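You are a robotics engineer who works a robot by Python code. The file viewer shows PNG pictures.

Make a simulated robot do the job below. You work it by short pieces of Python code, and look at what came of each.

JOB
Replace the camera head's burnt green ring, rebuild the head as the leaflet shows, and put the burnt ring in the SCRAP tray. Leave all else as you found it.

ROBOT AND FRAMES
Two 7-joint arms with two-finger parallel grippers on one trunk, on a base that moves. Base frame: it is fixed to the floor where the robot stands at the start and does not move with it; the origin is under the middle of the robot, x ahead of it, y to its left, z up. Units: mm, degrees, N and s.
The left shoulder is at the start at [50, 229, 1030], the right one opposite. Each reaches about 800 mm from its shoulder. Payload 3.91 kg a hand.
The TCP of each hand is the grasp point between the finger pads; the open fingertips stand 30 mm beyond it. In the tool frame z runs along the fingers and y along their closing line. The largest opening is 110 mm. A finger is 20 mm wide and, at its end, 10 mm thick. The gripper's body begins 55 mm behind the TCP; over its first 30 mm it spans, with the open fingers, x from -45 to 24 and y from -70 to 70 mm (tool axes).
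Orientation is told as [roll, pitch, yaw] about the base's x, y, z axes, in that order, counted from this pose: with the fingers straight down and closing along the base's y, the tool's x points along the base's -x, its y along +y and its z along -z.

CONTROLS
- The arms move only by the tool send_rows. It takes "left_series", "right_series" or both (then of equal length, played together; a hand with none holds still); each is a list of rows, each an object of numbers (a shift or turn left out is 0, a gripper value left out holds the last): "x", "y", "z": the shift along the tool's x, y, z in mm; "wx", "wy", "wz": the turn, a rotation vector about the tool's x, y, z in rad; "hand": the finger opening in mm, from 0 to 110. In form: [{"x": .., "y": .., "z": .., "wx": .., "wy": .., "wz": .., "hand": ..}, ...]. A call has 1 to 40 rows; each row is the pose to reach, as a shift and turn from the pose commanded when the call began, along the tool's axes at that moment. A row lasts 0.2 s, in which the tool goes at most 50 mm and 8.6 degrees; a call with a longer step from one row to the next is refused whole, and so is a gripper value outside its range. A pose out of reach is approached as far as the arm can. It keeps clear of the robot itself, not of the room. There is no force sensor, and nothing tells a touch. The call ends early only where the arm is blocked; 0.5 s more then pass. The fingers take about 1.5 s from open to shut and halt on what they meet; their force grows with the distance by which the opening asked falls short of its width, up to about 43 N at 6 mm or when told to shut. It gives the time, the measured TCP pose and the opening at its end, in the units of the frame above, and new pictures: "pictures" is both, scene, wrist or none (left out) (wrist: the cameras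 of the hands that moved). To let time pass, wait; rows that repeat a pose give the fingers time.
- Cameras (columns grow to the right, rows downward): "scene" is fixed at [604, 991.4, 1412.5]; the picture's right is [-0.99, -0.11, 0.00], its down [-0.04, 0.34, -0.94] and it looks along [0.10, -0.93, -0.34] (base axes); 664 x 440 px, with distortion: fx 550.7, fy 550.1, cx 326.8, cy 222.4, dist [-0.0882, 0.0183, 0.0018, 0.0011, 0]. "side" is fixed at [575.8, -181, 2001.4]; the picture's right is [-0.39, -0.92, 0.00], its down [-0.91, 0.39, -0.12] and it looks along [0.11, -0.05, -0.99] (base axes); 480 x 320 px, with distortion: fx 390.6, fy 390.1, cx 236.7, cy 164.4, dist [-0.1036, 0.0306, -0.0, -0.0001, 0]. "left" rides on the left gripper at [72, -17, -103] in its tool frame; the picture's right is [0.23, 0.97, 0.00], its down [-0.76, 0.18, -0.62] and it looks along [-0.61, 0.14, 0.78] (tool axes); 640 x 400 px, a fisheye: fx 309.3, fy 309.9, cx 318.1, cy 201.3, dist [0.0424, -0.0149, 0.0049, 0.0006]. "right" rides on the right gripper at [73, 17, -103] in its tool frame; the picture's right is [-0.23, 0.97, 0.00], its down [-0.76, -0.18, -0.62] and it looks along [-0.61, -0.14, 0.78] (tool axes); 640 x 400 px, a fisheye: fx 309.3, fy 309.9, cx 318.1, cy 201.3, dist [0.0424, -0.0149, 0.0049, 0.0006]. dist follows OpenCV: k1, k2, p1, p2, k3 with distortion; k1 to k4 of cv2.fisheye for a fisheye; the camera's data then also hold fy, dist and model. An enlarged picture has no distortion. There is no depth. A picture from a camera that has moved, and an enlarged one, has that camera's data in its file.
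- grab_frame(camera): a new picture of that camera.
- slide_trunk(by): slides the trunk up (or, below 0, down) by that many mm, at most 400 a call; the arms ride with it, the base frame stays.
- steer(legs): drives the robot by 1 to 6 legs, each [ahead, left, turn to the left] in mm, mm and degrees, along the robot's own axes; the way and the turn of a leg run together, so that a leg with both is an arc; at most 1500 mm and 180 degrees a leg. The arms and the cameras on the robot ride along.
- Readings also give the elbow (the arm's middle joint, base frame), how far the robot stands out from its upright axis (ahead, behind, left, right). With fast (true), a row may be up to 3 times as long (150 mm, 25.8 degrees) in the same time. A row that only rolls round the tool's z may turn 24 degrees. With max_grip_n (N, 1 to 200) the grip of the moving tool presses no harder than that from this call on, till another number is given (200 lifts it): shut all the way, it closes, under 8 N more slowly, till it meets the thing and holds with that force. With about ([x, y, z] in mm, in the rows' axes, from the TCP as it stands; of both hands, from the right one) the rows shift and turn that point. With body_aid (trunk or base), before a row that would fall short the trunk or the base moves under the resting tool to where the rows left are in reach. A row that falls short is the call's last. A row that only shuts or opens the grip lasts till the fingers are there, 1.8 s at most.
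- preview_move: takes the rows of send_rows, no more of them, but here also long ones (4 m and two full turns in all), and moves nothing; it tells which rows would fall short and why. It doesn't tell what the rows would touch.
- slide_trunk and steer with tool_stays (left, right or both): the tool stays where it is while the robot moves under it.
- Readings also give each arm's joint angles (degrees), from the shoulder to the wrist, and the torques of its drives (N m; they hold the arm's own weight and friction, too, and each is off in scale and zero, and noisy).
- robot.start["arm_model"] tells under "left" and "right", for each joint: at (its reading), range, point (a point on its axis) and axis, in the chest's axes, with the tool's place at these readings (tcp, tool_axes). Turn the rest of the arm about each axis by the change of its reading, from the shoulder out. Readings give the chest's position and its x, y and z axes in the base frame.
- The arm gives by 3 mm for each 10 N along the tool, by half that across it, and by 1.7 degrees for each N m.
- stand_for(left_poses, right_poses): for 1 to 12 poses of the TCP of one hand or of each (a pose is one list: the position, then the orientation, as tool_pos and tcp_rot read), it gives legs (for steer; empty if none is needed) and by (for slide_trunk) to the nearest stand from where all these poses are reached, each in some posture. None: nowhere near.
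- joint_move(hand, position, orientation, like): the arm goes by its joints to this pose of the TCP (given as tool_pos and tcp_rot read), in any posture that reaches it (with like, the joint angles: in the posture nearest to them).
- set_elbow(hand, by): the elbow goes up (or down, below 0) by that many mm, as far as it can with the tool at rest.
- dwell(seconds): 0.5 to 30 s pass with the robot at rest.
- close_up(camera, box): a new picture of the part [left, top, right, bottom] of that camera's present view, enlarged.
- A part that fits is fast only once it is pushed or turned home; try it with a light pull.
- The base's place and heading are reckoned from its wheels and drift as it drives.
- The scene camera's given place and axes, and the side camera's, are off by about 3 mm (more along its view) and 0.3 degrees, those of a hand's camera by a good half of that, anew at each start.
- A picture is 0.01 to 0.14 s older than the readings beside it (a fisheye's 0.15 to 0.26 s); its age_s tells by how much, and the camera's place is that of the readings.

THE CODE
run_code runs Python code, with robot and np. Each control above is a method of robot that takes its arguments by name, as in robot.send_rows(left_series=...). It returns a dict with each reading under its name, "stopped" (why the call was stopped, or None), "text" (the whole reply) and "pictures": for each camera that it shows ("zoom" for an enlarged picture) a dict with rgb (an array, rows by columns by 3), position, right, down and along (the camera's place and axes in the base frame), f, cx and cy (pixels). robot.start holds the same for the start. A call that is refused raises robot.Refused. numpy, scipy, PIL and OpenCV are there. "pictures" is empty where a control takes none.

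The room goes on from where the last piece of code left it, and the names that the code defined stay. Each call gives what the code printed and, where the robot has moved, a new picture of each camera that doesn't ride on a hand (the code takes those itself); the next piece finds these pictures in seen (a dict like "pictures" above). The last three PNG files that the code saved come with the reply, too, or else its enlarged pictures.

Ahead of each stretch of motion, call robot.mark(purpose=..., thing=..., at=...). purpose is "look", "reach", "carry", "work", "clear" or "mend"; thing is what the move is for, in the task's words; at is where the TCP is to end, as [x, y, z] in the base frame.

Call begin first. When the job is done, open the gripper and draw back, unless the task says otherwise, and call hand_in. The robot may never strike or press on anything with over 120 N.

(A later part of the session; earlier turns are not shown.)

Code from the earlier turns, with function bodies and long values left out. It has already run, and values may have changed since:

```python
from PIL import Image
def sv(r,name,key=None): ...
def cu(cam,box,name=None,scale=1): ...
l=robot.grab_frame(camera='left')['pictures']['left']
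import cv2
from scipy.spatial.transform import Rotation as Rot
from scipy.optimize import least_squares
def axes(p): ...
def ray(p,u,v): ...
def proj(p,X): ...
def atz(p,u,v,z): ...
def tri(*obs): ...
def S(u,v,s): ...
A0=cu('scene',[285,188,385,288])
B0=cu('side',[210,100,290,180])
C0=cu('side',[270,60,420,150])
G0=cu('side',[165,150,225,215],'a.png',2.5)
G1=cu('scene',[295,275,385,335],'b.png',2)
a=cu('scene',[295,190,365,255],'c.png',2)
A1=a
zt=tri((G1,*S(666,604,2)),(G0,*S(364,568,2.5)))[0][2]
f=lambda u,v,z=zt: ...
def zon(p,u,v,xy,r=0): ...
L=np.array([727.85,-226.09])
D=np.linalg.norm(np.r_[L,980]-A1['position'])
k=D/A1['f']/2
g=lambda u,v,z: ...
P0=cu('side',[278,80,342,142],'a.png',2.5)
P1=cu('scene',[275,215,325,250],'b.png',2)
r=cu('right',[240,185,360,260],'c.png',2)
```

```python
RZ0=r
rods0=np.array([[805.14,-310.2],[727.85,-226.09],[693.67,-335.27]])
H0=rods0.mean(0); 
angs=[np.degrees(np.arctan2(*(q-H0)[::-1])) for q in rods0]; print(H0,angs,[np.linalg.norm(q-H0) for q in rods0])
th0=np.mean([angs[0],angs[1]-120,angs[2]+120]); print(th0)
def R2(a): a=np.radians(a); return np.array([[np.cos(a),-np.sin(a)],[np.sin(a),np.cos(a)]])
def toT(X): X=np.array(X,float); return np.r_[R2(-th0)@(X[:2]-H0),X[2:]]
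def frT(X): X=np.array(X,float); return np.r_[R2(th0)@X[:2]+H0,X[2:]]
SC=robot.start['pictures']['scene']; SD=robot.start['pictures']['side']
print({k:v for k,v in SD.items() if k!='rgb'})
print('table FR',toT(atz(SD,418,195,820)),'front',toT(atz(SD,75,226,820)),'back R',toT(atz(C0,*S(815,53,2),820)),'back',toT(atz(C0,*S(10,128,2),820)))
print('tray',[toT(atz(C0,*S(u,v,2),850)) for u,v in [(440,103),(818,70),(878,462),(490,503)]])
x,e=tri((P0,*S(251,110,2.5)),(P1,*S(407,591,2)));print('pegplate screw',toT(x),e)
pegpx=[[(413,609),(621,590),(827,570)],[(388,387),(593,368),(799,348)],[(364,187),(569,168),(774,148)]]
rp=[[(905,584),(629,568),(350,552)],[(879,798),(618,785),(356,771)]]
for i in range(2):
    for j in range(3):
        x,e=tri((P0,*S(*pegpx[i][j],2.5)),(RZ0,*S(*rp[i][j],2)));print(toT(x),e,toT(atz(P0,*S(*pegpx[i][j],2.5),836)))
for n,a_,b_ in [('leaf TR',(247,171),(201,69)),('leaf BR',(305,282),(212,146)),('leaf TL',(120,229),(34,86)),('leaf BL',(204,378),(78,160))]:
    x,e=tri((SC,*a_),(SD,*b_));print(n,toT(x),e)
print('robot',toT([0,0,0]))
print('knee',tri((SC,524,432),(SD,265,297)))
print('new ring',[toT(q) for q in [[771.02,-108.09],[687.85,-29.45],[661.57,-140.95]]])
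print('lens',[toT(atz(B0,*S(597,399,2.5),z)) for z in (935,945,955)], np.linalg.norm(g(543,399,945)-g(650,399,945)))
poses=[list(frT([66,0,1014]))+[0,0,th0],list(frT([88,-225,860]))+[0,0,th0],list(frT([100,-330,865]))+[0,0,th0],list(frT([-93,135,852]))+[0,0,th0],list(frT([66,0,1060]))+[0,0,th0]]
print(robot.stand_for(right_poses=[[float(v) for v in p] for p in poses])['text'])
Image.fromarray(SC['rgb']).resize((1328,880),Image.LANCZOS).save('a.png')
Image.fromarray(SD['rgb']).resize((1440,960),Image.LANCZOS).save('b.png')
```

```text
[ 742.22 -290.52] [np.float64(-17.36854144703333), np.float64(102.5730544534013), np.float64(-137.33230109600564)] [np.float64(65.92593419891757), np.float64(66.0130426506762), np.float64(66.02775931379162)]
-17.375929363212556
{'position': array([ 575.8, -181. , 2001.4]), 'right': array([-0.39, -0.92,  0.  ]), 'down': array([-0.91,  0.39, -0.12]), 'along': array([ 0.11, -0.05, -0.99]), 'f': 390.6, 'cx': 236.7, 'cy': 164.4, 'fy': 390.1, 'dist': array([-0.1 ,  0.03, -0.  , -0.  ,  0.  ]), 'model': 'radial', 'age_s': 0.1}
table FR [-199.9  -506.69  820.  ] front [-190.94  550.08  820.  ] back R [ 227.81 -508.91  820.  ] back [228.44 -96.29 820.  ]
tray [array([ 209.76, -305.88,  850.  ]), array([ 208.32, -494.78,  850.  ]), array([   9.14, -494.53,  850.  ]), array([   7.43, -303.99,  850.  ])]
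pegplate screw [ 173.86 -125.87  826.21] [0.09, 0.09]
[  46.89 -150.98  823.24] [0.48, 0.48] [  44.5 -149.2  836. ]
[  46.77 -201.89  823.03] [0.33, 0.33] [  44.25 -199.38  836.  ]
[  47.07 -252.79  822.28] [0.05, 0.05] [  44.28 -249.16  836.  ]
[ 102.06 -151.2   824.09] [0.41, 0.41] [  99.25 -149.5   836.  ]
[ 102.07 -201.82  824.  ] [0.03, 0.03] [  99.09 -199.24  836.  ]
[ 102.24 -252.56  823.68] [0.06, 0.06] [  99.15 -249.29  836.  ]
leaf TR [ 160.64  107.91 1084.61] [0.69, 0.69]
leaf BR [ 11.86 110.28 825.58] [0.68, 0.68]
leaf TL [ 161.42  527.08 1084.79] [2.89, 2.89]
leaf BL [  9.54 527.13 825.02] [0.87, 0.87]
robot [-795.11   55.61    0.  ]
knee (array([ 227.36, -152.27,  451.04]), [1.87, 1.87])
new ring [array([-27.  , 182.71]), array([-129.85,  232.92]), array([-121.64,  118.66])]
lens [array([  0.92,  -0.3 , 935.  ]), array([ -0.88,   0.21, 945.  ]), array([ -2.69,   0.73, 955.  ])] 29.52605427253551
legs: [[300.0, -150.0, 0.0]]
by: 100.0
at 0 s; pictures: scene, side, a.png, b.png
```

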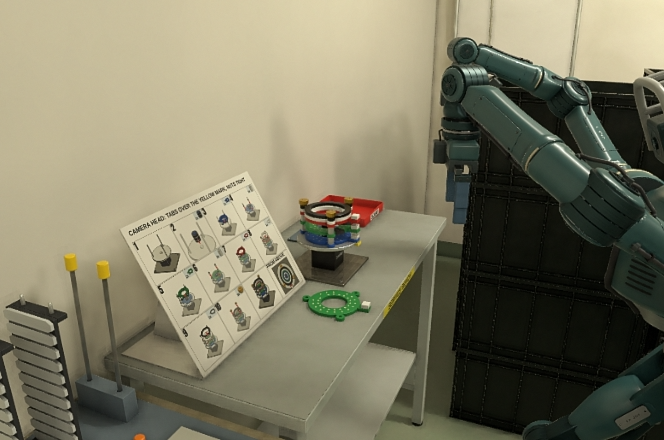

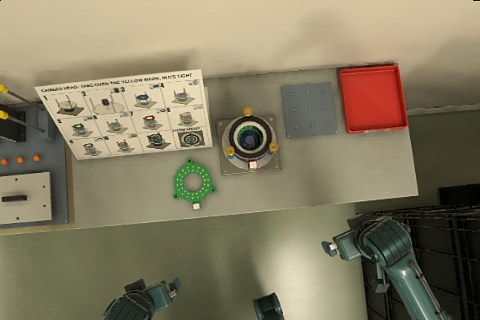

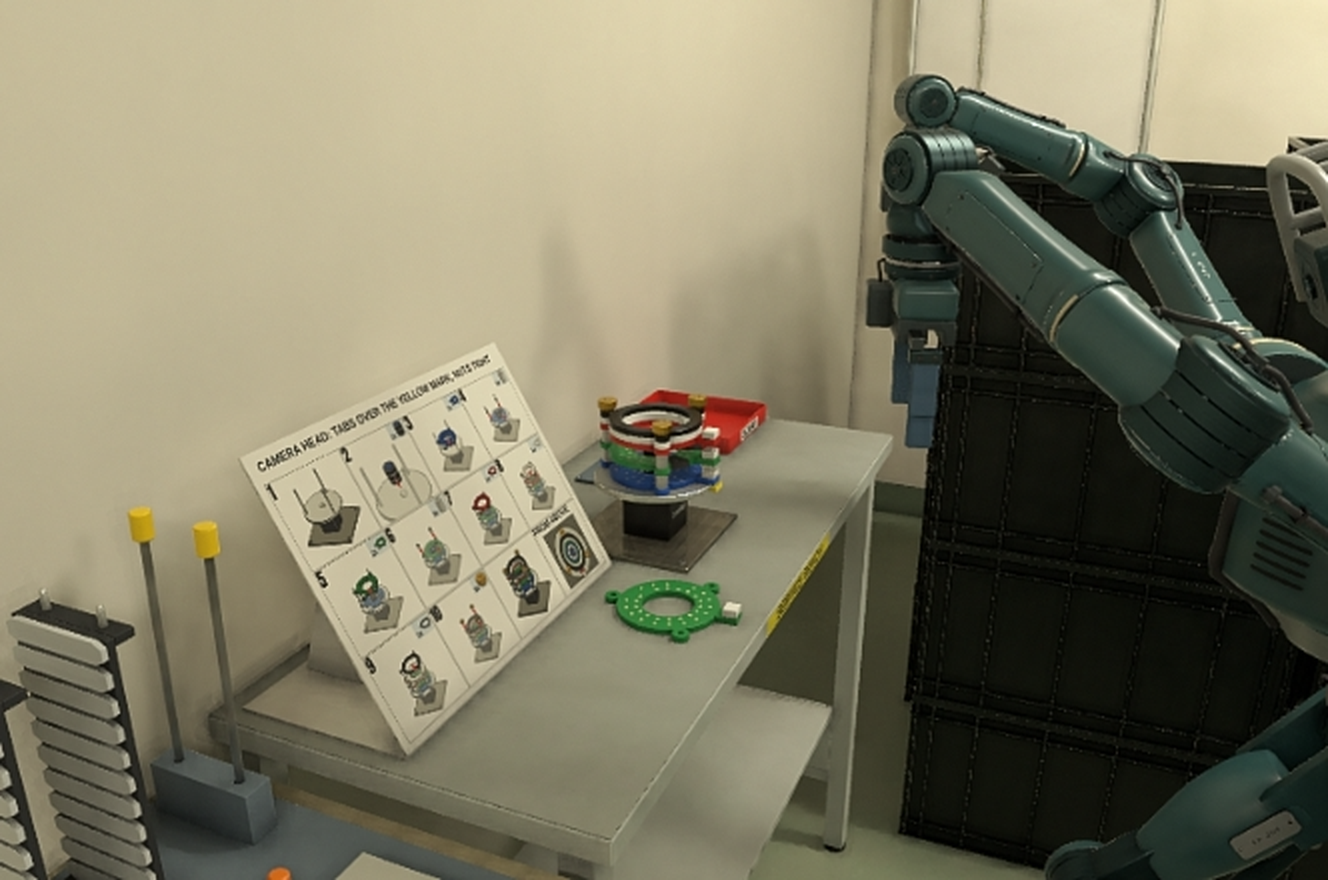

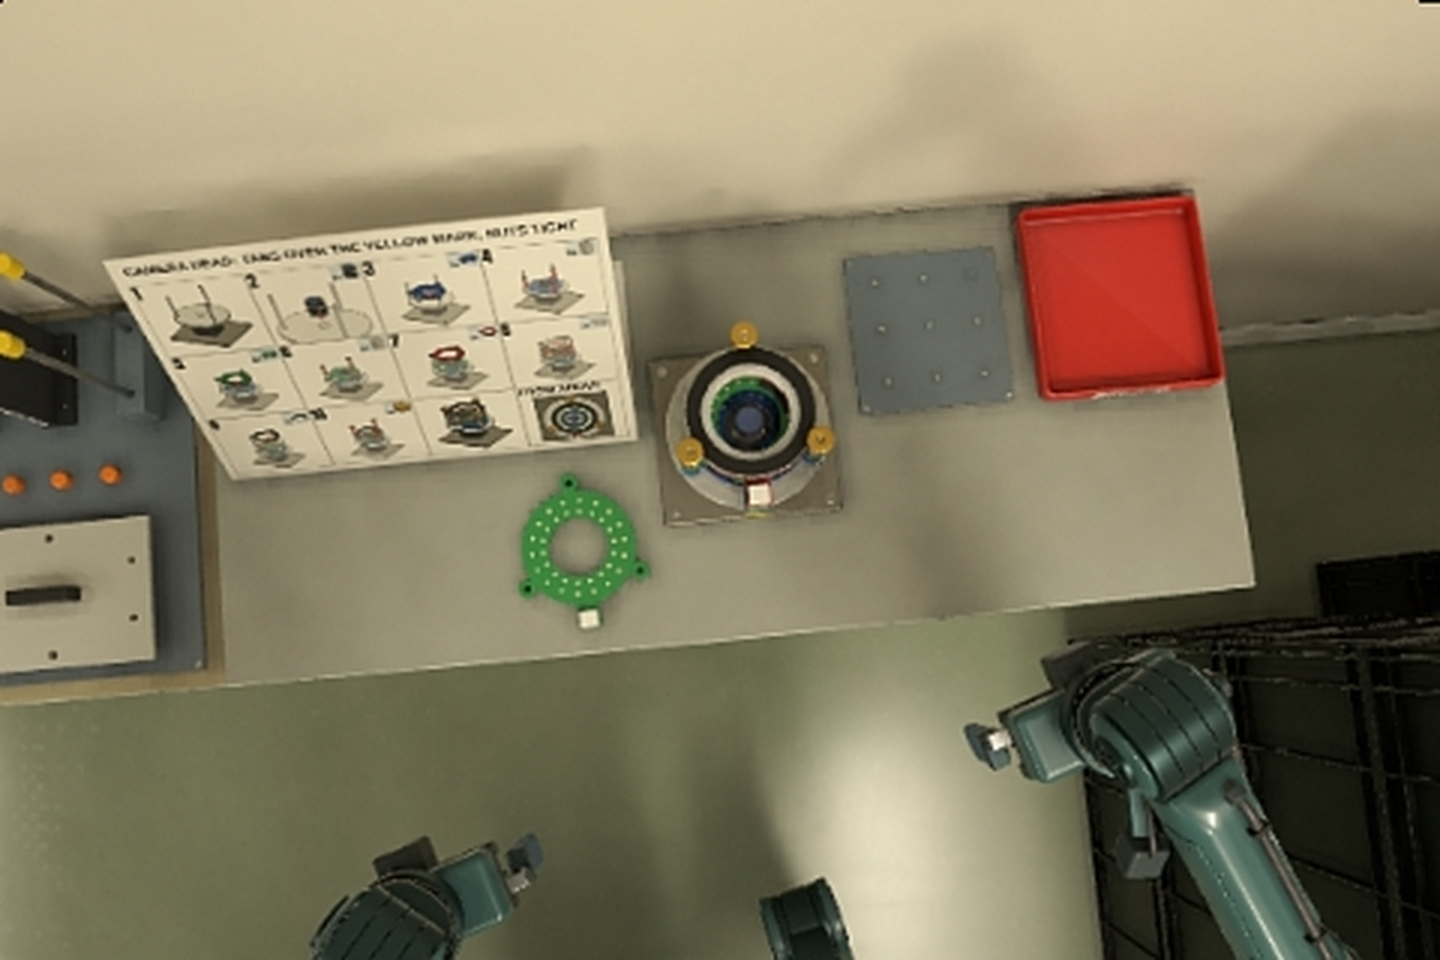

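```python
print('crate floor',toT(atz(SC,450,416,0)),toT(atz(SC,520,431,0)),toT(atz(SD,356,213,0)),toT(atz(SD,368,319,0)))
o,d=ray(SC,590,81)
for vv in (-560,-600,-650):
    oT=toT(o); dT=np.r_[R2(-th0)@d[:2],d[2]]; print(oT+dT*(vv-oT[1])/dT[1])
print('table leg',toT(atz(SC,417,424,0)))
a=cu('side',[330,180,480,320],'a.png',2)
b=cu('scene',[400,20,560,240],'b.png',2)
AM=robot.start['arm_model']
def fk(q,hand='right',full=False):
    m=AM[hand]; T=np.eye(4); pts=[]
    for i in range(7):
        p=np.array(m['point'][i]); ax=np.array(m['axis'][i]); ax=ax/np.linalg.norm(ax)
        pts.append(T[:3,:3]@p+T[:3,3])
        R=Rot.from_rotvec(ax*np.radians(q[i]-m['at'][i])).as_matrix(); Ti=np.eye(4);Ti[:3,:3]=R;Ti[:3,3]=p-R@p; T=T@Ti
    P=T[:3,:3]@np.array(m['tcp'])+T[:3,3]; Rm=T[:3,:3]@np.array(m['tool_axes']).T
    return (P,Rm,pts) if full else (P,Rm)
R0=np.diag([-1.,1,-1])
def RT(rpy): return Rot.from_euler('xyz',rpy,degrees=True).as_matrix()@R0
def ik(P,Rm,q0,hand='right',w=0.02):
    rg=np.array(AM[hand]['range'])
    def f(q):
        p,r=fk(q,hand); return np.r_[p-P,200*Rot.from_matrix(r@Rm.T).as_rotvec(),w*(q-q0)]
    s=least_squares(f,np.clip(q0,rg[:,0]+.1,rg[:,1]-.1),bounds=(rg[:,0],rg[:,1])); return s.x,np.linalg.norm(s.fun[:6])
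qR=np.array(robot.start['right_joint angles'])
for (cu_,cv_,cz_) in [(-500,30,1160)]:
    for n,P in dict(far=[66,0,1014],farup=[66,0,1060],left=[-33,57,1014],right=[-33,-57,1014],peg=[99,-250,860],peg0=[44,-150,860],tray=[108,-356,870],new=[-93,135,852],park=[-100,-400,852]).items():
        q,e=ik(np.array(P)-[cu_,cv_,cz_],RT([0,0,0]),qR); print(n,q,round(e,2),fk(q,full=True)[2][3]+[cu_,cv_,cz_])
```

```text
crate floor [-264.36 -570.06    0.  ] [-523.94 -585.44    0.  ] [-263.26 -554.52    0.  ] [-802.17 -552.66    0.  ]
[-570.26 -560.   1269.08]
[-571.54 -600.   1265.79]
[-573.13 -650.   1261.67]
table leg [-159.19 -476.66    0.  ]
far [-66.   147.    66.02  95.83 107.77 -58.71  57.15] 107.95 [-200.12 -352.49 1262.37]
farup [-66.   147.    72.18  93.49 108.42 -65.41  56.8 ] 103.59 [-200.55 -351.85 1264.37]
left [-66.   147.    70.57 109.66 105.72 -58.58  72.  ] 108.37 [-200.42 -352.   1263.84]
right [-66.   147.    68.21 102.9  107.61 -71.93  64.27] 32.09 [-200.25 -352.24 1263.08]
peg [-66.   147.    29.94  80.24 123.9  -42.36  24.59] 61.85 [-200.5  -359.42 1252.16]
peg0 [-66.   147.    38.19  94.52 110.58 -42.66  45.51] 63.74 [-199.97 -357.43 1254.16]
tray [-66.   147.    19.49  68.17 139.26 -44.66   4.53] 49.85 [-201.52 -362.19 1250.04]
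new [-66.   147.    52.8  123.12  91.76 -33.31  84.59] 200.41 [-199.67 -354.45 1258.24]
park [-55.16 114.67  21.32 100.6   99.33 -52.42  23.53] 0.02 [-327.72 -477.62 1222.44]
at 0 s; pictures: a.png, b.png
```

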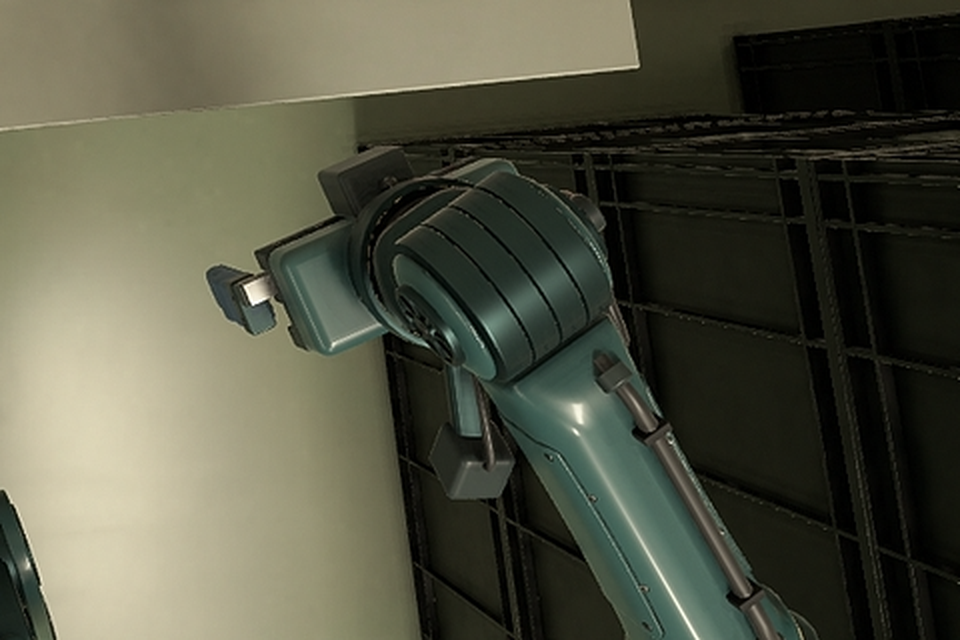

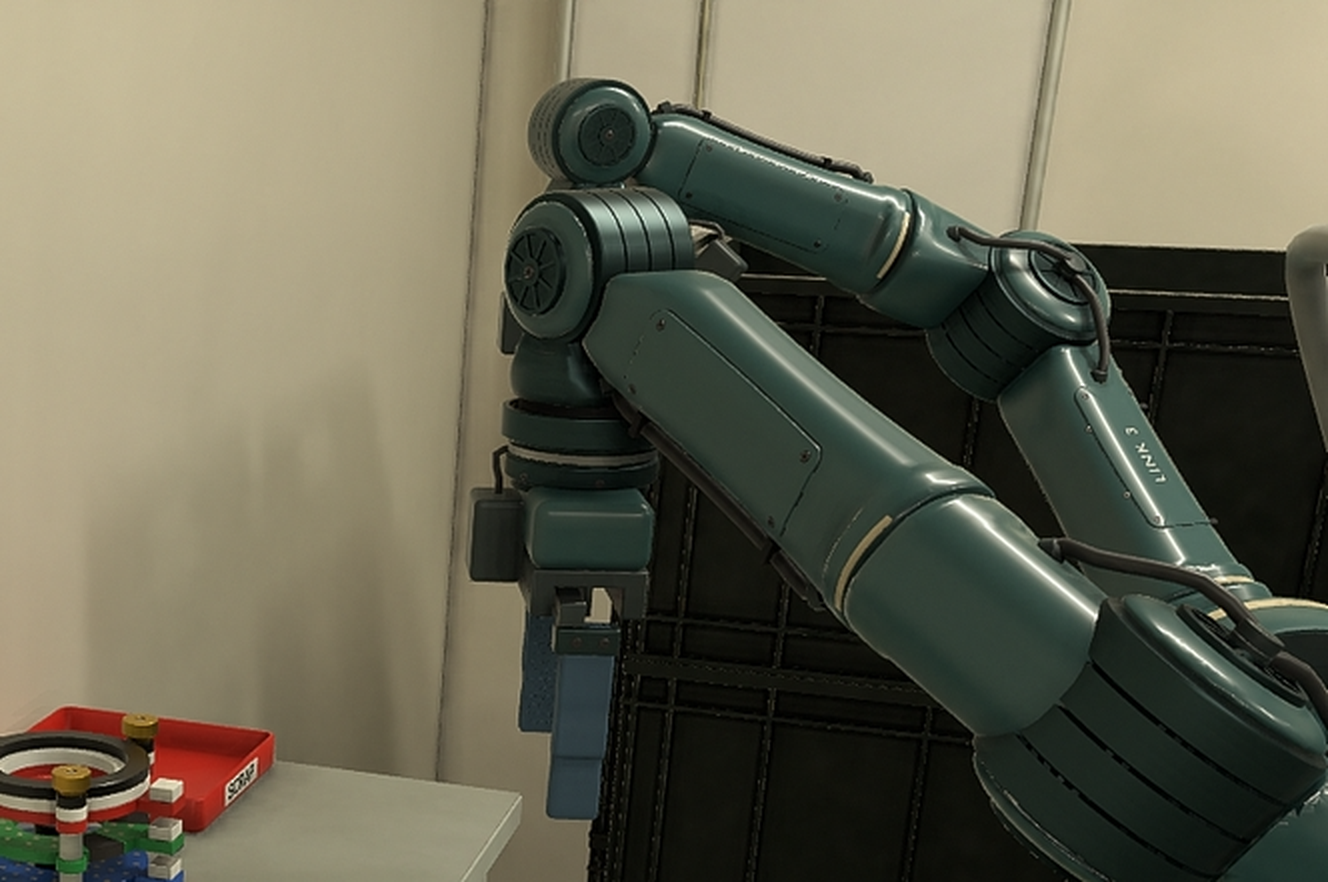

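```python
pts=dict(look=[-33,-57,1110],far=[66,0,1014],farup=[66,0,1060],left=[-33,57,1014],right=[-33,-57,1014],peg=[99,-250,860],peg0=[44,-150,860],tray=[95,-356,865],new=[-93,222,852],newup=[-60,150,1050],park=[-100,-180,852],ring=[0,44,962])
def ik2(P,Rm,q0,ez,hand='right'):
    rg=np.array(AM[hand]['range'])
    def f(q):
        p,r,pt=fk(q,hand,True); return np.r_[p-P,200*Rot.from_matrix(r@Rm.T).as_rotvec(),0.002*(q-q0),0.05*(pt[3][2]-ez)]
    s=least_squares(f,np.clip(q0,rg[:,0]+.1,rg[:,1]-.1),bounds=(rg[:,0],rg[:,1])); return s.x,np.linalg.norm(s.fun[:6])
for (cu_,cv_,cz_) in [(-535,50,1180)]:
  for seed in ([100,25,90,60,-90,-90,0],[100,25,90,60,90,90,0]):
    for n,P in pts.items():
        Pc=np.r_[R2(th0)@(np.array(P[:2])-[cu_,cv_]),P[2]-cz_]
        q,e=ik2(Pc,RT([0,0,th0]),np.array(seed,float),0); el=fk(q,full=True)[2][3]
        print(n,q.round(),round(e,2),np.r_[R2(-th0)@el[:2]+[cu_,cv_],el[2]+cz_].round())
    print()
```

```text
look [ 145.  -23.  147.   98. -139.  -69.  -21.] 20.41 [-282.    5. 1409.]
far [ 122.  -23.  146.   74. -134.  -65.   -9.] 0.51 [-209.   28. 1320.]
farup [ 126.  -23.  144.   73. -136.  -70.   -8.] 0.58 [-220.   24. 1338.]
left [ 122.  -23.  147.   75. -129.  -78.  -10.] 80.65 [-210.   28. 1321.]
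right [ 134.  -23.  147.  102. -128.  -59.  -29.] 25.14 [-241.   18. 1368.]
peg [  92.    1.  122.   62. -108.  -63.  -42.] 0.0 [-116.  -85. 1180.]
peg0 [ 92. -21. 117.  84. -95. -64. -44.] 0.0 [-164.   24. 1180.]
tray [  92.   18.  126.   52. -116.  -64.  -46.] 0.0 [-109. -174. 1180.]
new [  74.  -23.  147.    2. -143.  -88.   39.] 89.4 [-191.   34. 1083.]
newup [  97.  -23.  147.    2. -144. -113.   39.] 101.18 [-176.   39. 1197.]
park [104. -23. 134. 118. -83. -50. -75.] 0.25 [-179.   35. 1237.]
ring [ 116.  -23.  147.   73. -128.  -69.  -10.] 54.44 [-196.   32. 1291.]

look [145. -23. 147.  98.  41.  69. 159.] 20.39 [-282.    5. 1409.]
far [122. -23. 146.  75.  46.  65. 171.] 0.51 [-209.   28. 1320.]
farup [126. -23. 144.  73.  45.  70. 172.] 0.97 [-220.   24. 1338.]
left [122. -23. 147.  75.  51.  78. 170.] 80.64 [-210.   28. 1321.]
right [134. -23. 147. 102.  52.  59. 151.] 25.12 [-241.   18. 1368.]
peg [ 92.   1. 122.  62.  72.  63. 138.] 0.0 [-116.  -85. 1180.]
peg0 [ 92. -21. 117.  84.  85.  64. 136.] 0.0 [-164.   24. 1180.]
tray [ 92.  18. 126.  52.  64.  64. 134.] 0.0 [-109. -174. 1180.]
new [ 86. -23. 147.  37.  64.  74. 172.] 148.91 [-178.   38. 1142.]
newup [118. -23. 147.  58.  55.  91. 172.] 129.7 [-202.   31. 1303.]
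park [104. -23. 134. 118.  97.  50. 105.] 0.25 [-179.   35. 1237.]
ring [116. -23. 147.  73.  52.  69. 170.] 54.43 [-196.   32. 1291.]
at 0 s; pictures: none, as the robot has not moved
```

```python
for (cu_,cv_,cz_) in [(-535,50,1180)]:
  for seed in ([90,35,-90,60,90,-90,0],[90,35,-90,60,-90,90,0]):
    for n,P in pts.items():
        Pc=np.r_[R2(th0)@(np.array(P[:2])-[cu_,cv_]),P[2]-cz_]
        q,e=ik2(Pc,RT([0,0,th0]),np.array(seed,float),0); el=fk(q,full=True)[2][3]
        print(n,q.round(),round(e,2),np.r_[R2(-th0)@el[:2]+[cu_,cv_],el[2]+cz_].round())
    print()
print(robot.preview_move(right_series=[dict(x=-60,y=130,z=0)])['text'])
print(robot.preview_move(right_series=[dict(x=-30,y=250,z=100),dict(x=-100,y=250,z=250),dict(x=-100,y=400,z=450)])['text'])
```

```text
look [  88.   50.  -65.  102.   94. -113.   69.] 0.0 [-149. -307. 1180.]
far [ 90.  36. -85.  75.  88. -95.  56.] 0.0 [-119. -236. 1180.]
farup [  89.   35.  -75.   73.   85. -104.   55.] 0.0 [-117. -228. 1180.]
left [ 90.  35. -85.  95.  90. -95.  77.] 0.0 [-118. -230. 1180.]
right [ 89.  55. -85. 106.  91. -95.  68.] 0.0 [-162. -328. 1180.]
peg [  93.   54. -125.   62.  108.  -63.   20.] 0.0 [-161. -327. 1180.]
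peg0 [  93.   55. -119.   84.   95.  -64.   45.] 0.0 [-161. -327. 1180.]
tray [  94.   60. -130.   52.  116.  -64.    3.] 0.0 [-179. -350. 1180.]
new [  92.   -0. -120.   72.  102.  -62.   87.] 0.0 [-129.  -43. 1180.]
newup [  89.   19.  -78.   86.   88. -102.   84.] 0.0 [-109. -141. 1180.]
park [  97.   75. -126.  118.   77.  -63.   63.] 0.0 [-240. -408. 1180.]
ring [ 90.  35. -96.  89.  90. -85.  71.] 0.0 [-118. -231. 1180.]

look [  88.   50.  -65.  102.  -86.  113. -111.] 0.0 [-149. -307. 1180.]
far [  90.   36.  -85.   75.  -92.   95. -124.] 0.0 [-119. -236. 1180.]
farup [  89.   35.  -75.   73.  -95.  104. -125.] 0.0 [-117. -228. 1180.]
left [  90.   35.  -85.   95.  -90.   95. -103.] 0.0 [-118. -231. 1180.]
right [  89.   55.  -85.  106.  -89.   95. -112.] 0.0 [-162. -328. 1180.]
peg [  93.   54. -124.   62.  -72.   63. -160.] 0.0 [-161. -327. 1180.]
peg0 [  93.   55. -119.   84.  -85.   64. -135.] 0.0 [-161. -327. 1180.]
tray [  74.   64.  -91.   54.  -87.   73. -172.] 4.87 [-197. -367. 1138.]
new [  92.   -0. -120.   72.  -78.   62.  -93.] 0.0 [-129.  -43. 1180.]
newup [ 89.  19. -78.  86. -92. 102. -96.] 0.0 [-109. -141. 1180.]
park [  97.   75. -126.  118. -103.   63. -117.] 0.0 [-240. -408. 1180.]
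ring [  90.   35.  -96.   89.  -90.   85. -109.] 0.0 [-118. -231. 1180.]

right hand would fall short: row 1 (row 1: joint 2, 6 at its end (1 is at the shoulder); short by 5.0 mm and 0.0 degrees; another posture of the arm reaches the last pose; with body_aid the robot looks for a place from which the rows are in reach)
right hand would fall short: row 1, 2, 3 (row 1: joint 2 at its end (1 is at the shoulder); short by 19.0 mm and 0.0 degrees; another posture of the arm reaches the last pose; with body_aid the robot looks for a place from which the rows are in reach)
at 0 s; pictures: scene, side
```

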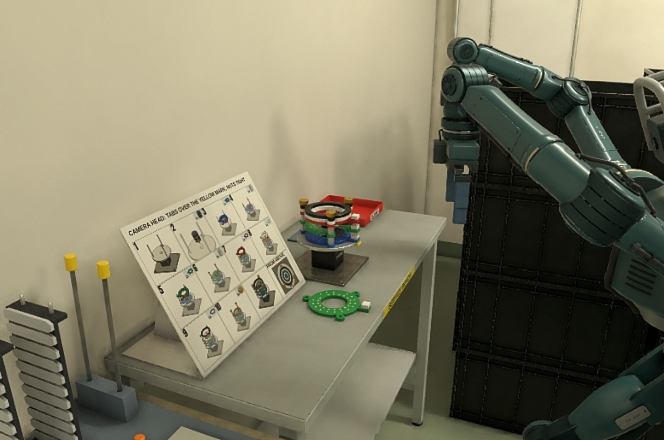

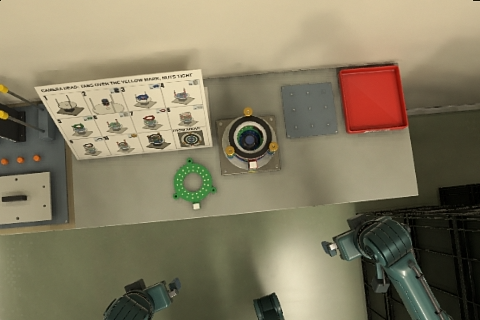

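```python
cu_,cv_,cz_=-535,50,1190
Pl=np.r_[R2(th0)@(np.array([-33,-57])-[cu_,cv_]),1100-cz_]
qL,e=ik2(Pl,RT([0,0,th0]),np.array([90,35,-90,60,90,-90,0.]),0);print(Pl,qL,e)
for s in np.linspace(0,1,9):
    p,r_,pt=fk(qR+(qL-qR)*s,full=True); print(toT(p+[0,0,cz_]).round(),r_[:,2].round(2),'elbow',toT(pt[3]+[0,0,cz_]).round())
print(robot.preview_move(left_series=[dict(x=177*s,y=196*s,z=163*s) for s in np.linspace(1/8,1,8)])['text'])
dl=R2(th0)@(np.array([cu_,cv_])-toT([0,0]));print(dl)
```

```text
[ 447.14 -252.03  -90.  ] [  88.     51.91  -68.95  103.23   93.36 -109.24   69.04] 0.00013847444759084484
[-272. -188. 1327.] [ 0. -0. -1.] elbow [-525. -309. 1406.]
[-295. -288. 1309.] [ 0.04  0.04 -1.  ] elbow [-566. -367. 1379.]
[-316. -351. 1258.] [ 0.04  0.12 -0.99] elbow [-593. -411. 1332.]
[-325. -370. 1192.] [ 0.03  0.22 -0.97] elbow [-599. -436. 1274.]
[-319. -345. 1131.] [-0.01  0.31 -0.95] elbow [-582. -442. 1218.]
[-304. -286. 1089.] [-0.06  0.34 -0.94] elbow [-547. -429. 1175.]
[-290. -207. 1073.] [-0.1   0.3  -0.95] elbow [-500. -399. 1153.]
[-286. -125. 1079.] [-0.09  0.18 -0.98] elbow [-452. -357. 1159.]
[-293.  -51. 1100.] [-0.  0. -1.] elbow [-413. -308. 1190.]
every row is in reach
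[246.57 -83.03]
at 0 s; pictures: scene, side
```

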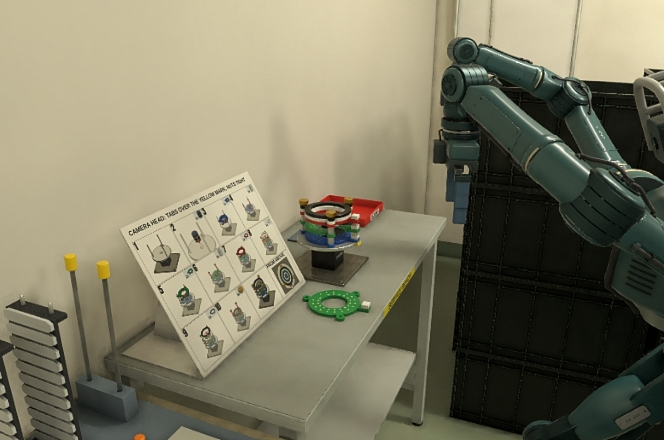

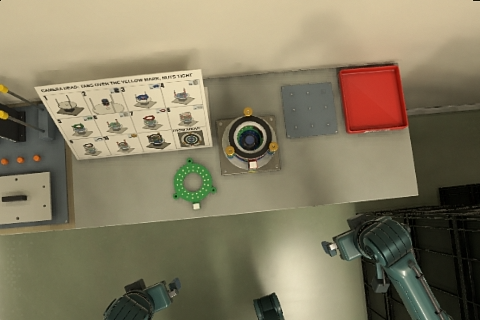

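```python
robot.mark(purpose='reach',thing='right nut of the camera head',at=[694,-335,1100])
r=robot.slide_trunk(by=160);print(r['stopped'],r['chest position'])
ss=(1-np.cos(np.linspace(0,np.pi,12)[1:]))/2
robot.mark(purpose='clear',thing='idle left hand out of the way',at=[300,260,1130])
r=robot.send_rows(left_series=[dict(x=177*s,y=196*s,z=163*s) for s in ss]);print(r['stopped'],r['left_tool_pos'])
robot.mark(purpose='reach',thing='right nut of the camera head',at=[694,-335,1100])
r=robot.joint_move(hand='right',position=[447.0,-252.0,1100.0],orientation=[0,0,float(th0)],like=[float(v) for v in qL])
print(r['text'])
```

```text
None [0.4, 0.3, 1190.1]
None [298.8, 260.4, 1129.7]
t: 9.5
left_tool_pos: [298.9, 260.5, 1129.4]
left_tcp_rot: [0.0, 0.1, 0.1]
left_width: 110.0
left_joint angles: [126.6, 70.6, -100.0, 132.5, -64.4, 99.9, -116.9]
left_joint torques: [8.07, -4.17, 7.09, -2.17, 0.04, 0.06, 0.06]
left_elbow: [150.1, 516.7, 1259.0]
right_tool_pos: [446.1, -252.2, 1100.0]
right_tcp_rot: [0.0, 0.1, -17.3]
right_width: 110.2
right_joint angles: [89.1, 52.2, -70.4, 103.3, 94.0, -108.5, 69.0]
right_joint torques: [13.75, 0.46, 4.6, 0.4, 0.0, -0.08, -0.2]
right_elbow: [254.5, -461.3, 1193.3]
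trunk travel left (down, up): [-410.0, 93.0]
robot x, y, heading: [-1.3, -0.4, 0.0]
stands out: [495.0, 295.0, 577.0, 532.0]
chest position: [-1.1, -1.3, 1190.5]
chest axes: [[1.0, 0.0, 0.0], [0.0, 1.0, 0.0], [0.0, 0.0, 1.0]]
at 10 s; pictures: scene, side
```

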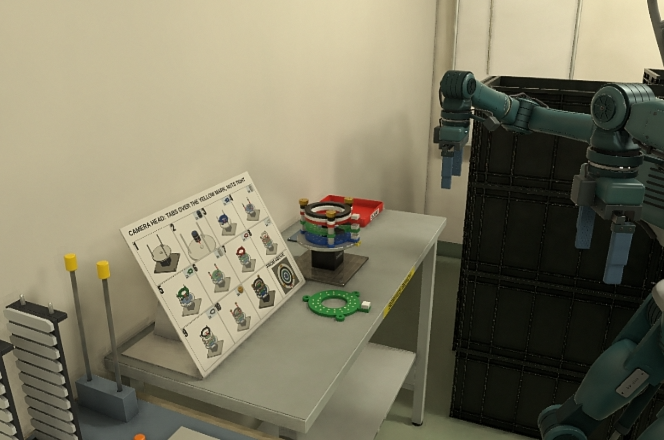

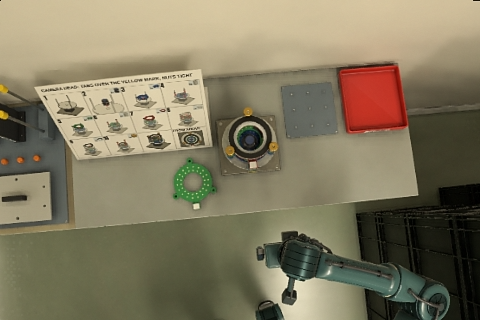

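```python
def RY(yaw): return Rot.from_euler('z',yaw,degrees=True).as_matrix()@R0
cur=dict(P=np.array([-33.,-57,1100]),yaw=0.,hand=110.)
def row(P,yaw,hand=None,c=None):
    c=c or cur
    d=RY(c['yaw']).T@(np.array(P,float)-c['P'])
    o=dict(x=float(d[0]),y=float(d[1]),z=float(d[2]),wz=float(-np.radians(yaw-c['yaw'])))
    if hand is not None: o['hand']=float(hand)
    return o
def pv(ws): return robot.preview_move(right_series=[row(w[:3],w[3]) for w in ws])['text']
print(pv([[-33,-57,1014,-95],[-33,-57,1014,60],[-33,-57,1014,230],[44,-150,1050,60],[44,-150,860,0]]))
print(pv([[66,0,1060,0],[66,0,1014,-105],[66,0,1014,60],[66,0,1014,220]]))
print(pv([[99,-250,1000,0],[99,-250,858,0],[95,-356,950,0],[95,-356,860,0],[-100,-180,950,0],[-100,-180,852,0]]))
print(pv([[-93,222,1060,0],[-93,222,852,0],[0,44,1060,0],[0,44,960,0]]))
hp0=robot.grab_frame(camera='right')['pictures']['right']
robot.mark(purpose='reach',thing='right nut of the camera head',at=[694,-335,1100])
r=robot.steer(legs=[[247,-83,0]]);print(r['text'])
hp1=robot.grab_frame(camera='right')['pictures']['right']
Image.fromarray(hp1['rgb']).resize((1280,800),Image.LANCZOS).save('a.png')
```

```text
every row is in reach
every row is in reach
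every row is in reach
every row is in reach
t: 11.8
left_tool_pos: [554.7, 175.5, 1130.5]
left_tcp_rot: [0.0, 0.0, -0.5]
left_width: 110.0
left_joint angles: [126.6, 70.7, -99.9, 132.5, -64.4, 100.0, -117.0]
left_joint torques: [7.79, -3.73, 6.79, -1.99, -0.02, 0.01, 0.1]
left_elbow: [407.7, 428.4, 1256.1]
right_tool_pos: [699.3, -338.6, 1100.0]
right_tcp_rot: [0.0, 0.1, -17.7]
right_width: 110.2
right_joint angles: [89.1, 52.2, -70.4, 103.2, 94.0, -108.5, 68.9]
right_joint torques: [13.21, 0.46, 4.53, 0.53, -0.05, -0.03, -0.17]
right_elbow: [502.3, -547.3, 1193.9]
trunk travel left (down, up): [-410.0, 93.0]
robot x, y, heading: [256.7, -84.8, -0.6]
stands out: [495.0, 295.0, 577.0, 532.0]
chest position: [252.8, -83.9, 1190.0]
chest axes: [[1.0, -0.0083, -0.0003], [0.0083, 1.0, 0.0], [0.0003, 0.0, 1.0]]
at 12 s; pictures: scene, side, a.png
```

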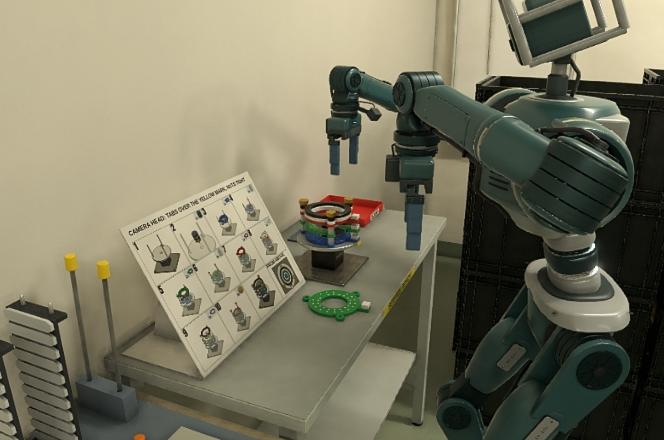

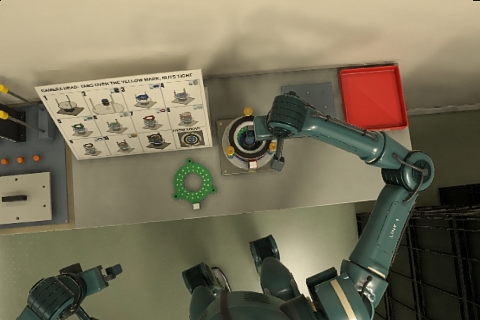

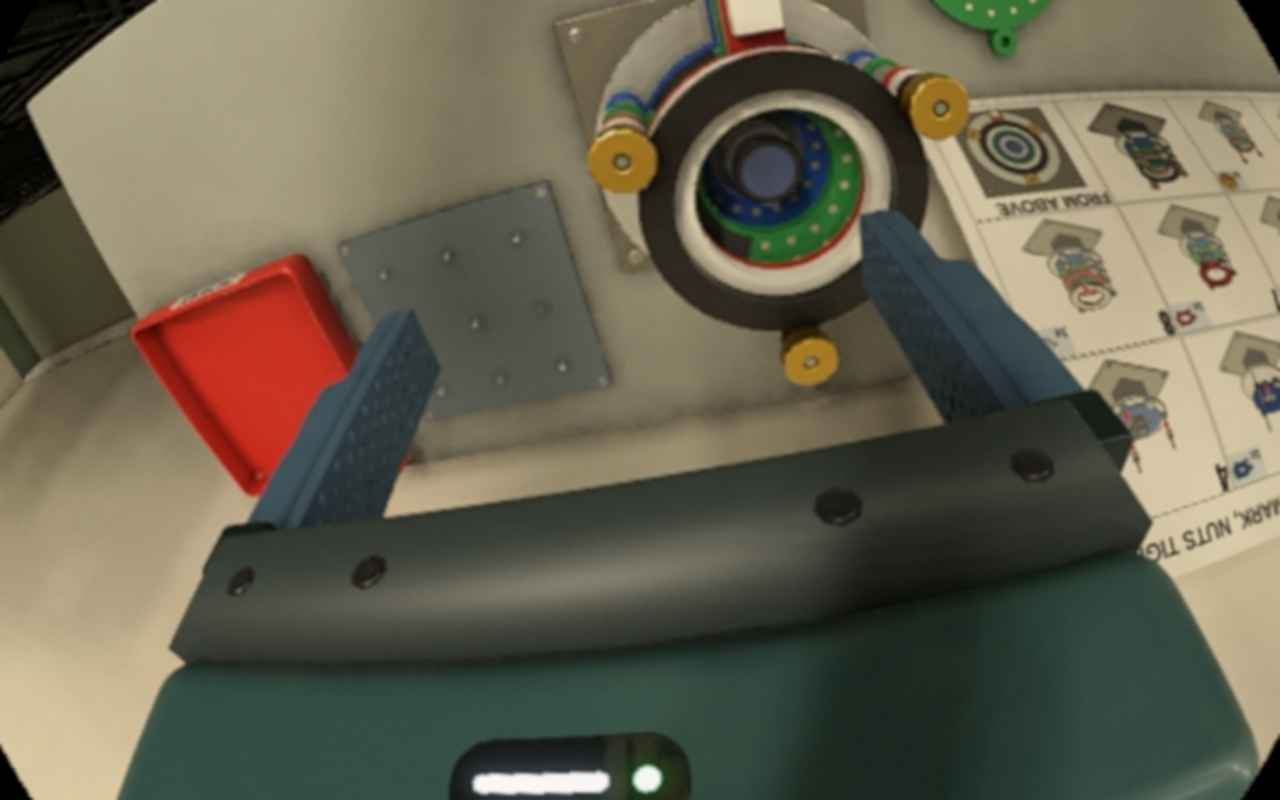

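```python
last=r
Rt=RT(r['right_tcp_rot']); 
Rc0=axes(hp1)@Rt     # rows: right, down, along in tool axes
print(np.round(Rc0,4).tolist(), Rt.T@(hp1['position']-np.array(r['right_tool_pos'])))
def hz(box,full):
    p=cu('right',[int(round(b)) for b in box]); 
    return dict(rgb=p['rgb'],f=p['f'],cx=p['cx'],cy=p['cy'],M=axes(p)@axes(full).T)  # rows: zoom axes in fisheye-camera axes
def box(u,v,h): 
    u=min(max(u,h),640-h); v=min(max(v,h),400-h); return [u-h,v-h,u+h,v+h]
z1=[hz(box(u,v,40),hp1) for u,v in [(311,80),(470,54),(405,180)]]
print([(z['f'],z['cx'],z['cy'],z['rgb'].shape) for z in z1])
zf=[hz(box(u,v,45),hp1) for u,v in [(200,180),(450,130)]]
zp=hz(box(237,150,75),hp1)
Image.fromarray(np.hstack([z['rgb'] for z in z1])).save('a.png')
Image.fromarray(np.hstack([z['rgb'] for z in zf])).save('b.png')
Image.fromarray(zp['rgb']).resize((1280,1280),Image.LANCZOS).save('c.png')
```

```text
[[-0.2303, 0.9731, -0.0], [-0.7612, -0.1802, -0.623], [-0.6062, -0.1435, 0.7822]] [  71.97   17.08 -100.97]
[(2112.8, 373.6, 1205.2, (640, 640, 3)), (1535.4, -600.4, 1210.9, (640, 640, 3)), (2252.3, -344.3, 485.9, (640, 640, 3))]
at 12 s; pictures: a.png, b.png, c.png
```

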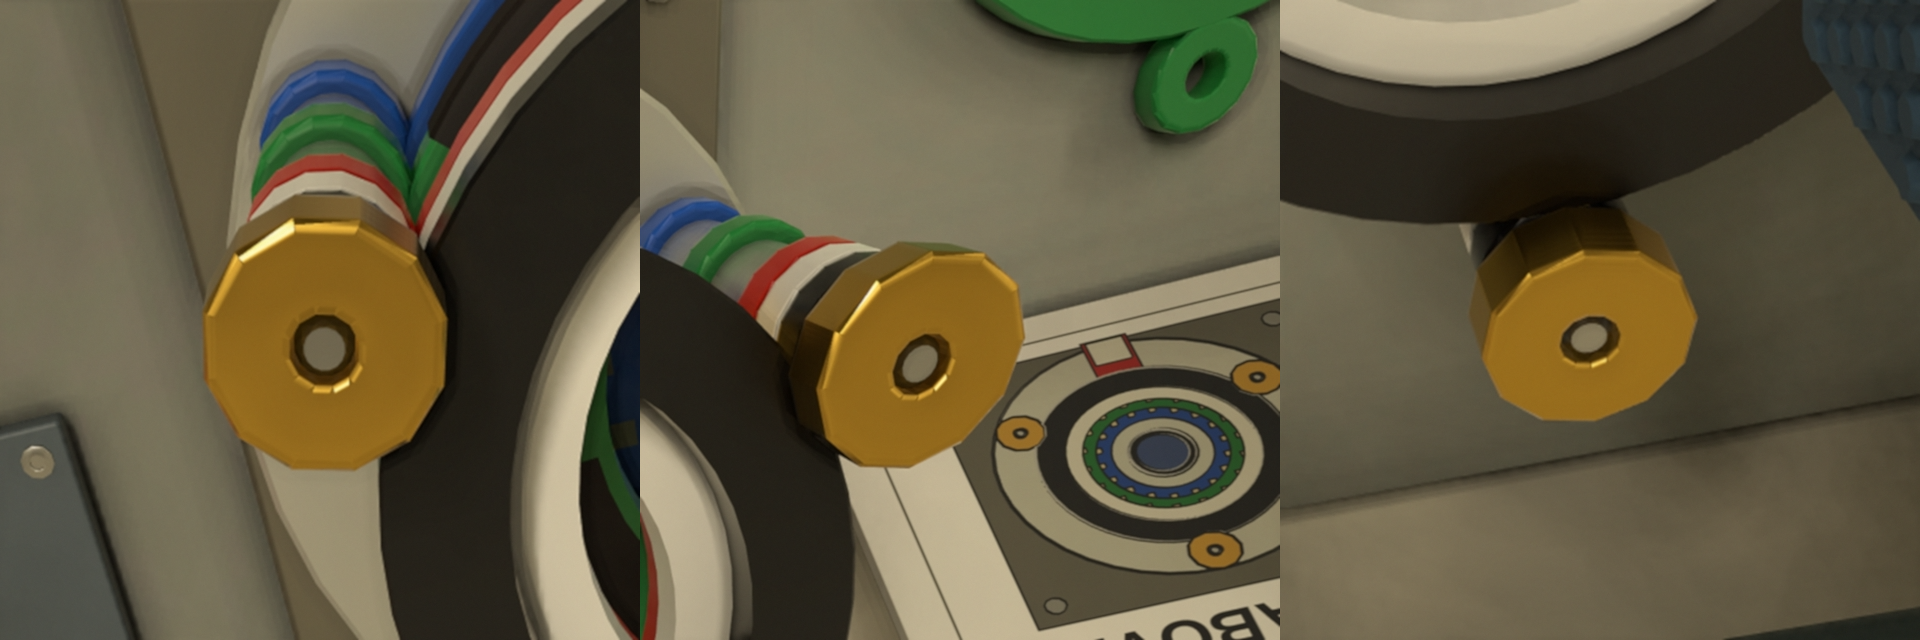

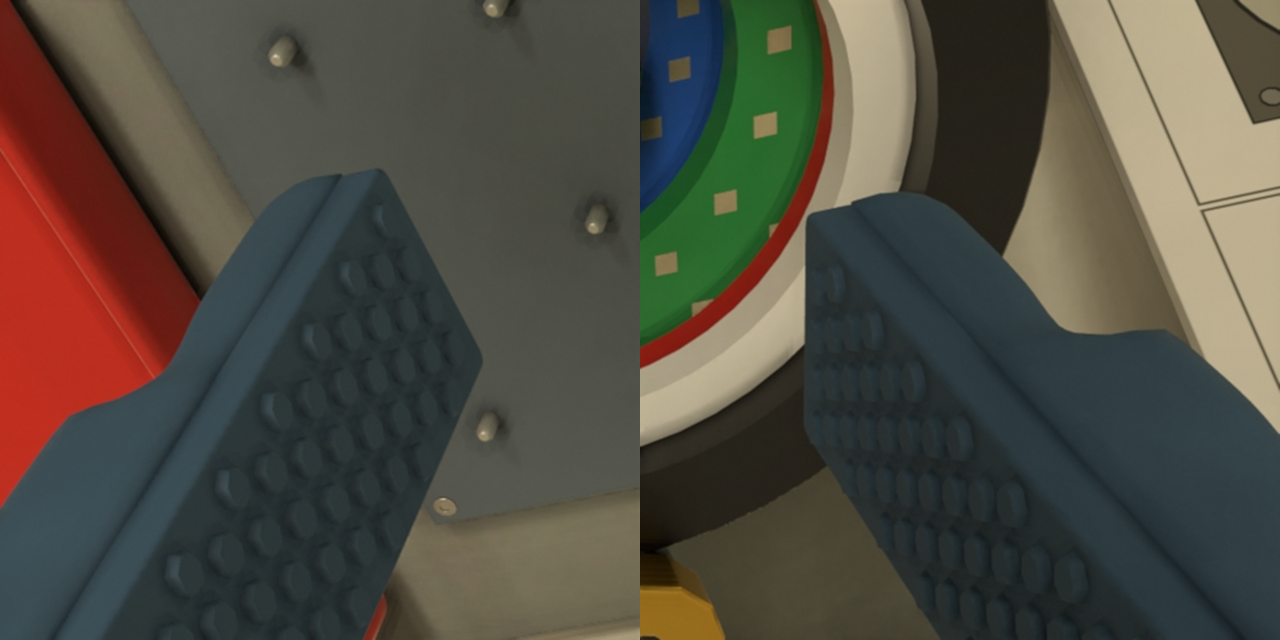

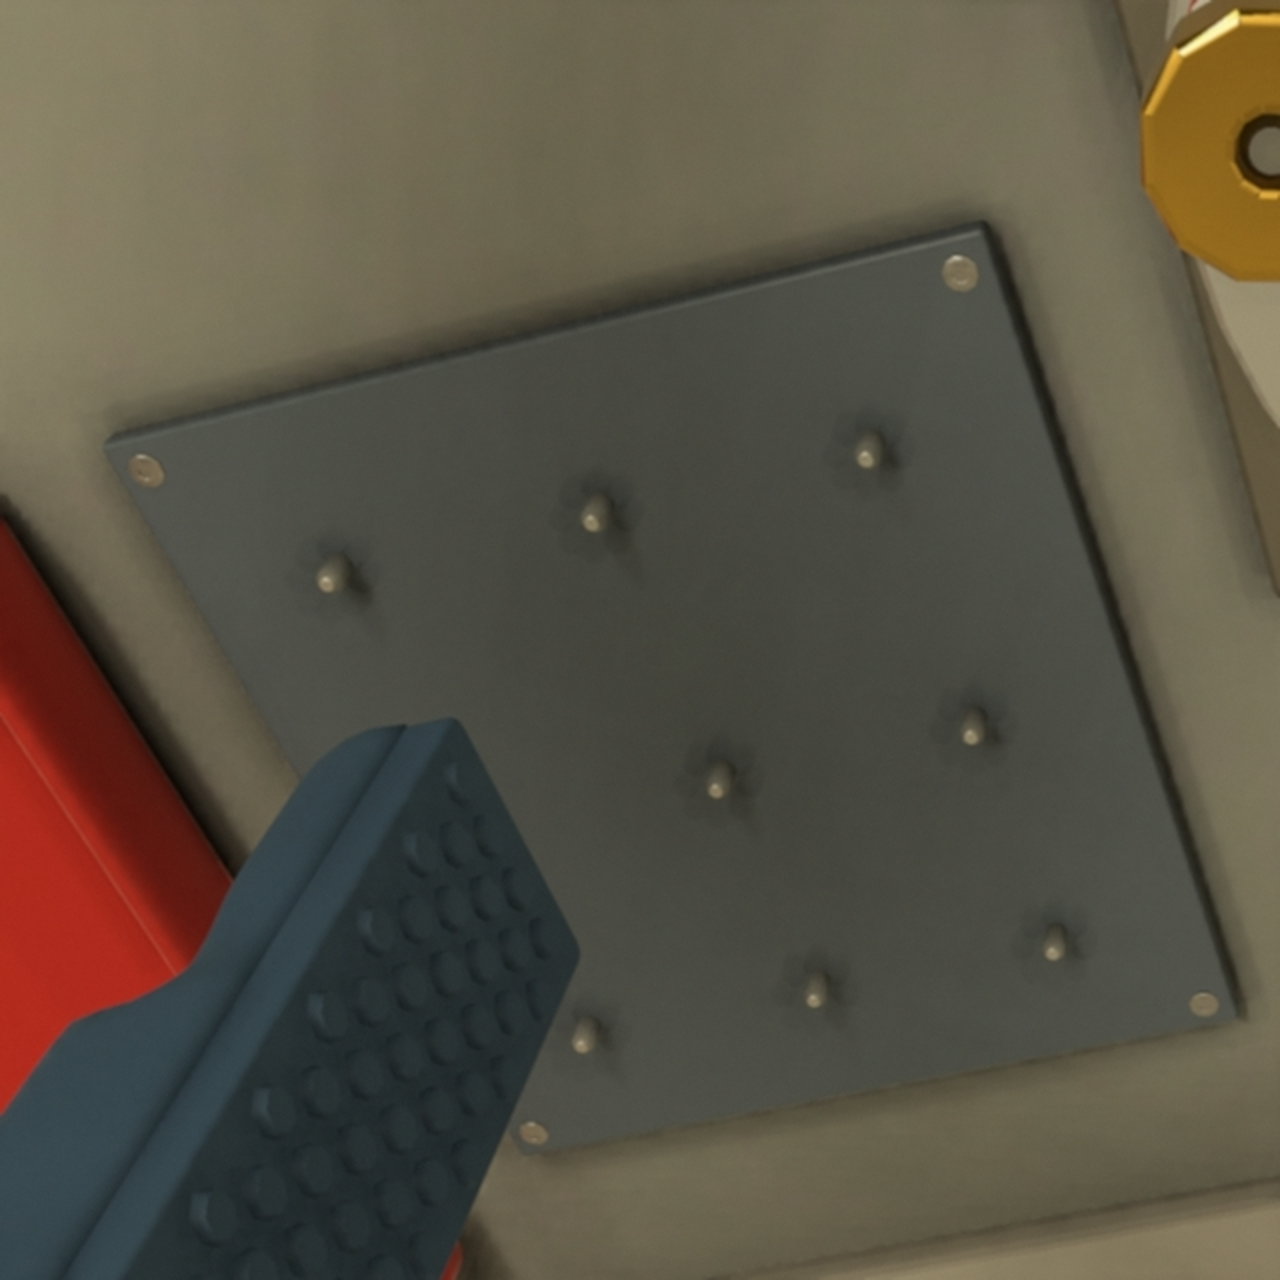

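```python
az=np.arctan2(17,73); el=np.arcsin(0.7817)
al=np.array([-np.cos(el)*np.cos(az),-np.cos(el)*np.sin(az),np.sin(el)]); rt=np.array([-np.sin(az),np.cos(az),0]); 
RcN=np.array([rt,np.cross(al,rt),al]); tcN=np.array([73.,17,-103]); print(RcN.round(4).tolist())
def cray(z,u,v):
    d=np.array([(u-z['cx'])/z['f'],(v-z['cy'])/z['f'],1.]); return d/np.linalg.norm(d)
cal=dict(R=RcN.copy(),t=tcN.copy())
def tray_(z,u,v): return cal['t'],cal['R'].T@cray(z,u,v)
def intool(z,u,v,k,val):
    o,d=tray_(z,u,v); return o+d*(val-o[k])/d[k]
for z,(u,v),y in [(zf[0],(383,168),-55),(zf[0],(484,360),-55),(zf[1],(806-640,212),55),(zf[1],(804-640,428),55)]:
    print(intool(z,u,v,1,y),intool(z,u,v,2,30))
def inW(z,u,v,zz,c=None):
    c=c or z.get('pose') or cur
    o,d=tray_(z,u,v); R=RY(c['yaw']); o=c['P']+R@o; d=R@d; return o+d*(zz-o[2])/d[2]
tips=[(z1[0],324.5,348.5),(z1[1],920-640,364),(z1[2],1589-1280,337.5)]
for zz in (991,993,995):
    Q=np.array([inW(*t,zz) for t in tips]); print(zz,Q[:,:2].ravel(),[round(np.linalg.norm(Q[i]-Q[i-1]),2) for i in range(3)],Q.mean(0))
scrT=[toT(atz(P0,*S(u,v,2.5),826.2)) for u,v in [(322,722),(931,664),(251,110),(852,53)]]; print(np.array(scrT))
print(np.array([inW(zp,*S(u,v,2),826.2) for u,v in [(960,272),(146,470),(1203,1003),(533,1133)]]))
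```

```text
[[-0.2268, 0.9739, 0.0], [-0.7613, -0.1773, -0.6237], [-0.6074, -0.1414, 0.7817]]
[ 13.04 -55.    28.56] [ 12.39 -55.79  30.  ]
[ -6.2  -55.    28.37] [ -7.18 -55.9   30.  ]
[14.92 55.   24.94] [12.63 56.5  30.  ]
[-3.91 55.   25.  ] [-6.91 56.48 30.  ]
991 [-45.87 -58.89 -46.2   56.95  54.53  -0.65] [np.float64(116.07), np.float64(115.84), np.float64(116.04)] [-12.52  -0.86 991.  ]
993 [-46.44 -58.71 -46.77  56.04  53.01  -1.02] [np.float64(114.98), np.float64(114.75), np.float64(114.94)] [-13.4   -1.23 993.  ]
995 [-47.01 -58.54 -47.33  55.12  51.5   -1.39] [np.float64(113.88), np.float64(113.66), np.float64(113.85)] [-14.28  -1.6  995.  ]
[[  21.05 -125.88  826.2 ]
 [  20.85 -273.8   826.2 ]
 [ 173.95 -125.84  826.2 ]
 [ 173.91 -274.02  826.2 ]]
[[   7.93 -128.09  826.2 ]
 [   8.52 -276.72  826.2 ]
 [ 161.43 -128.    826.2 ]
 [ 162.4  -276.8   826.2 ]]
at 12 s; pictures: none, as the robot has not moved
```

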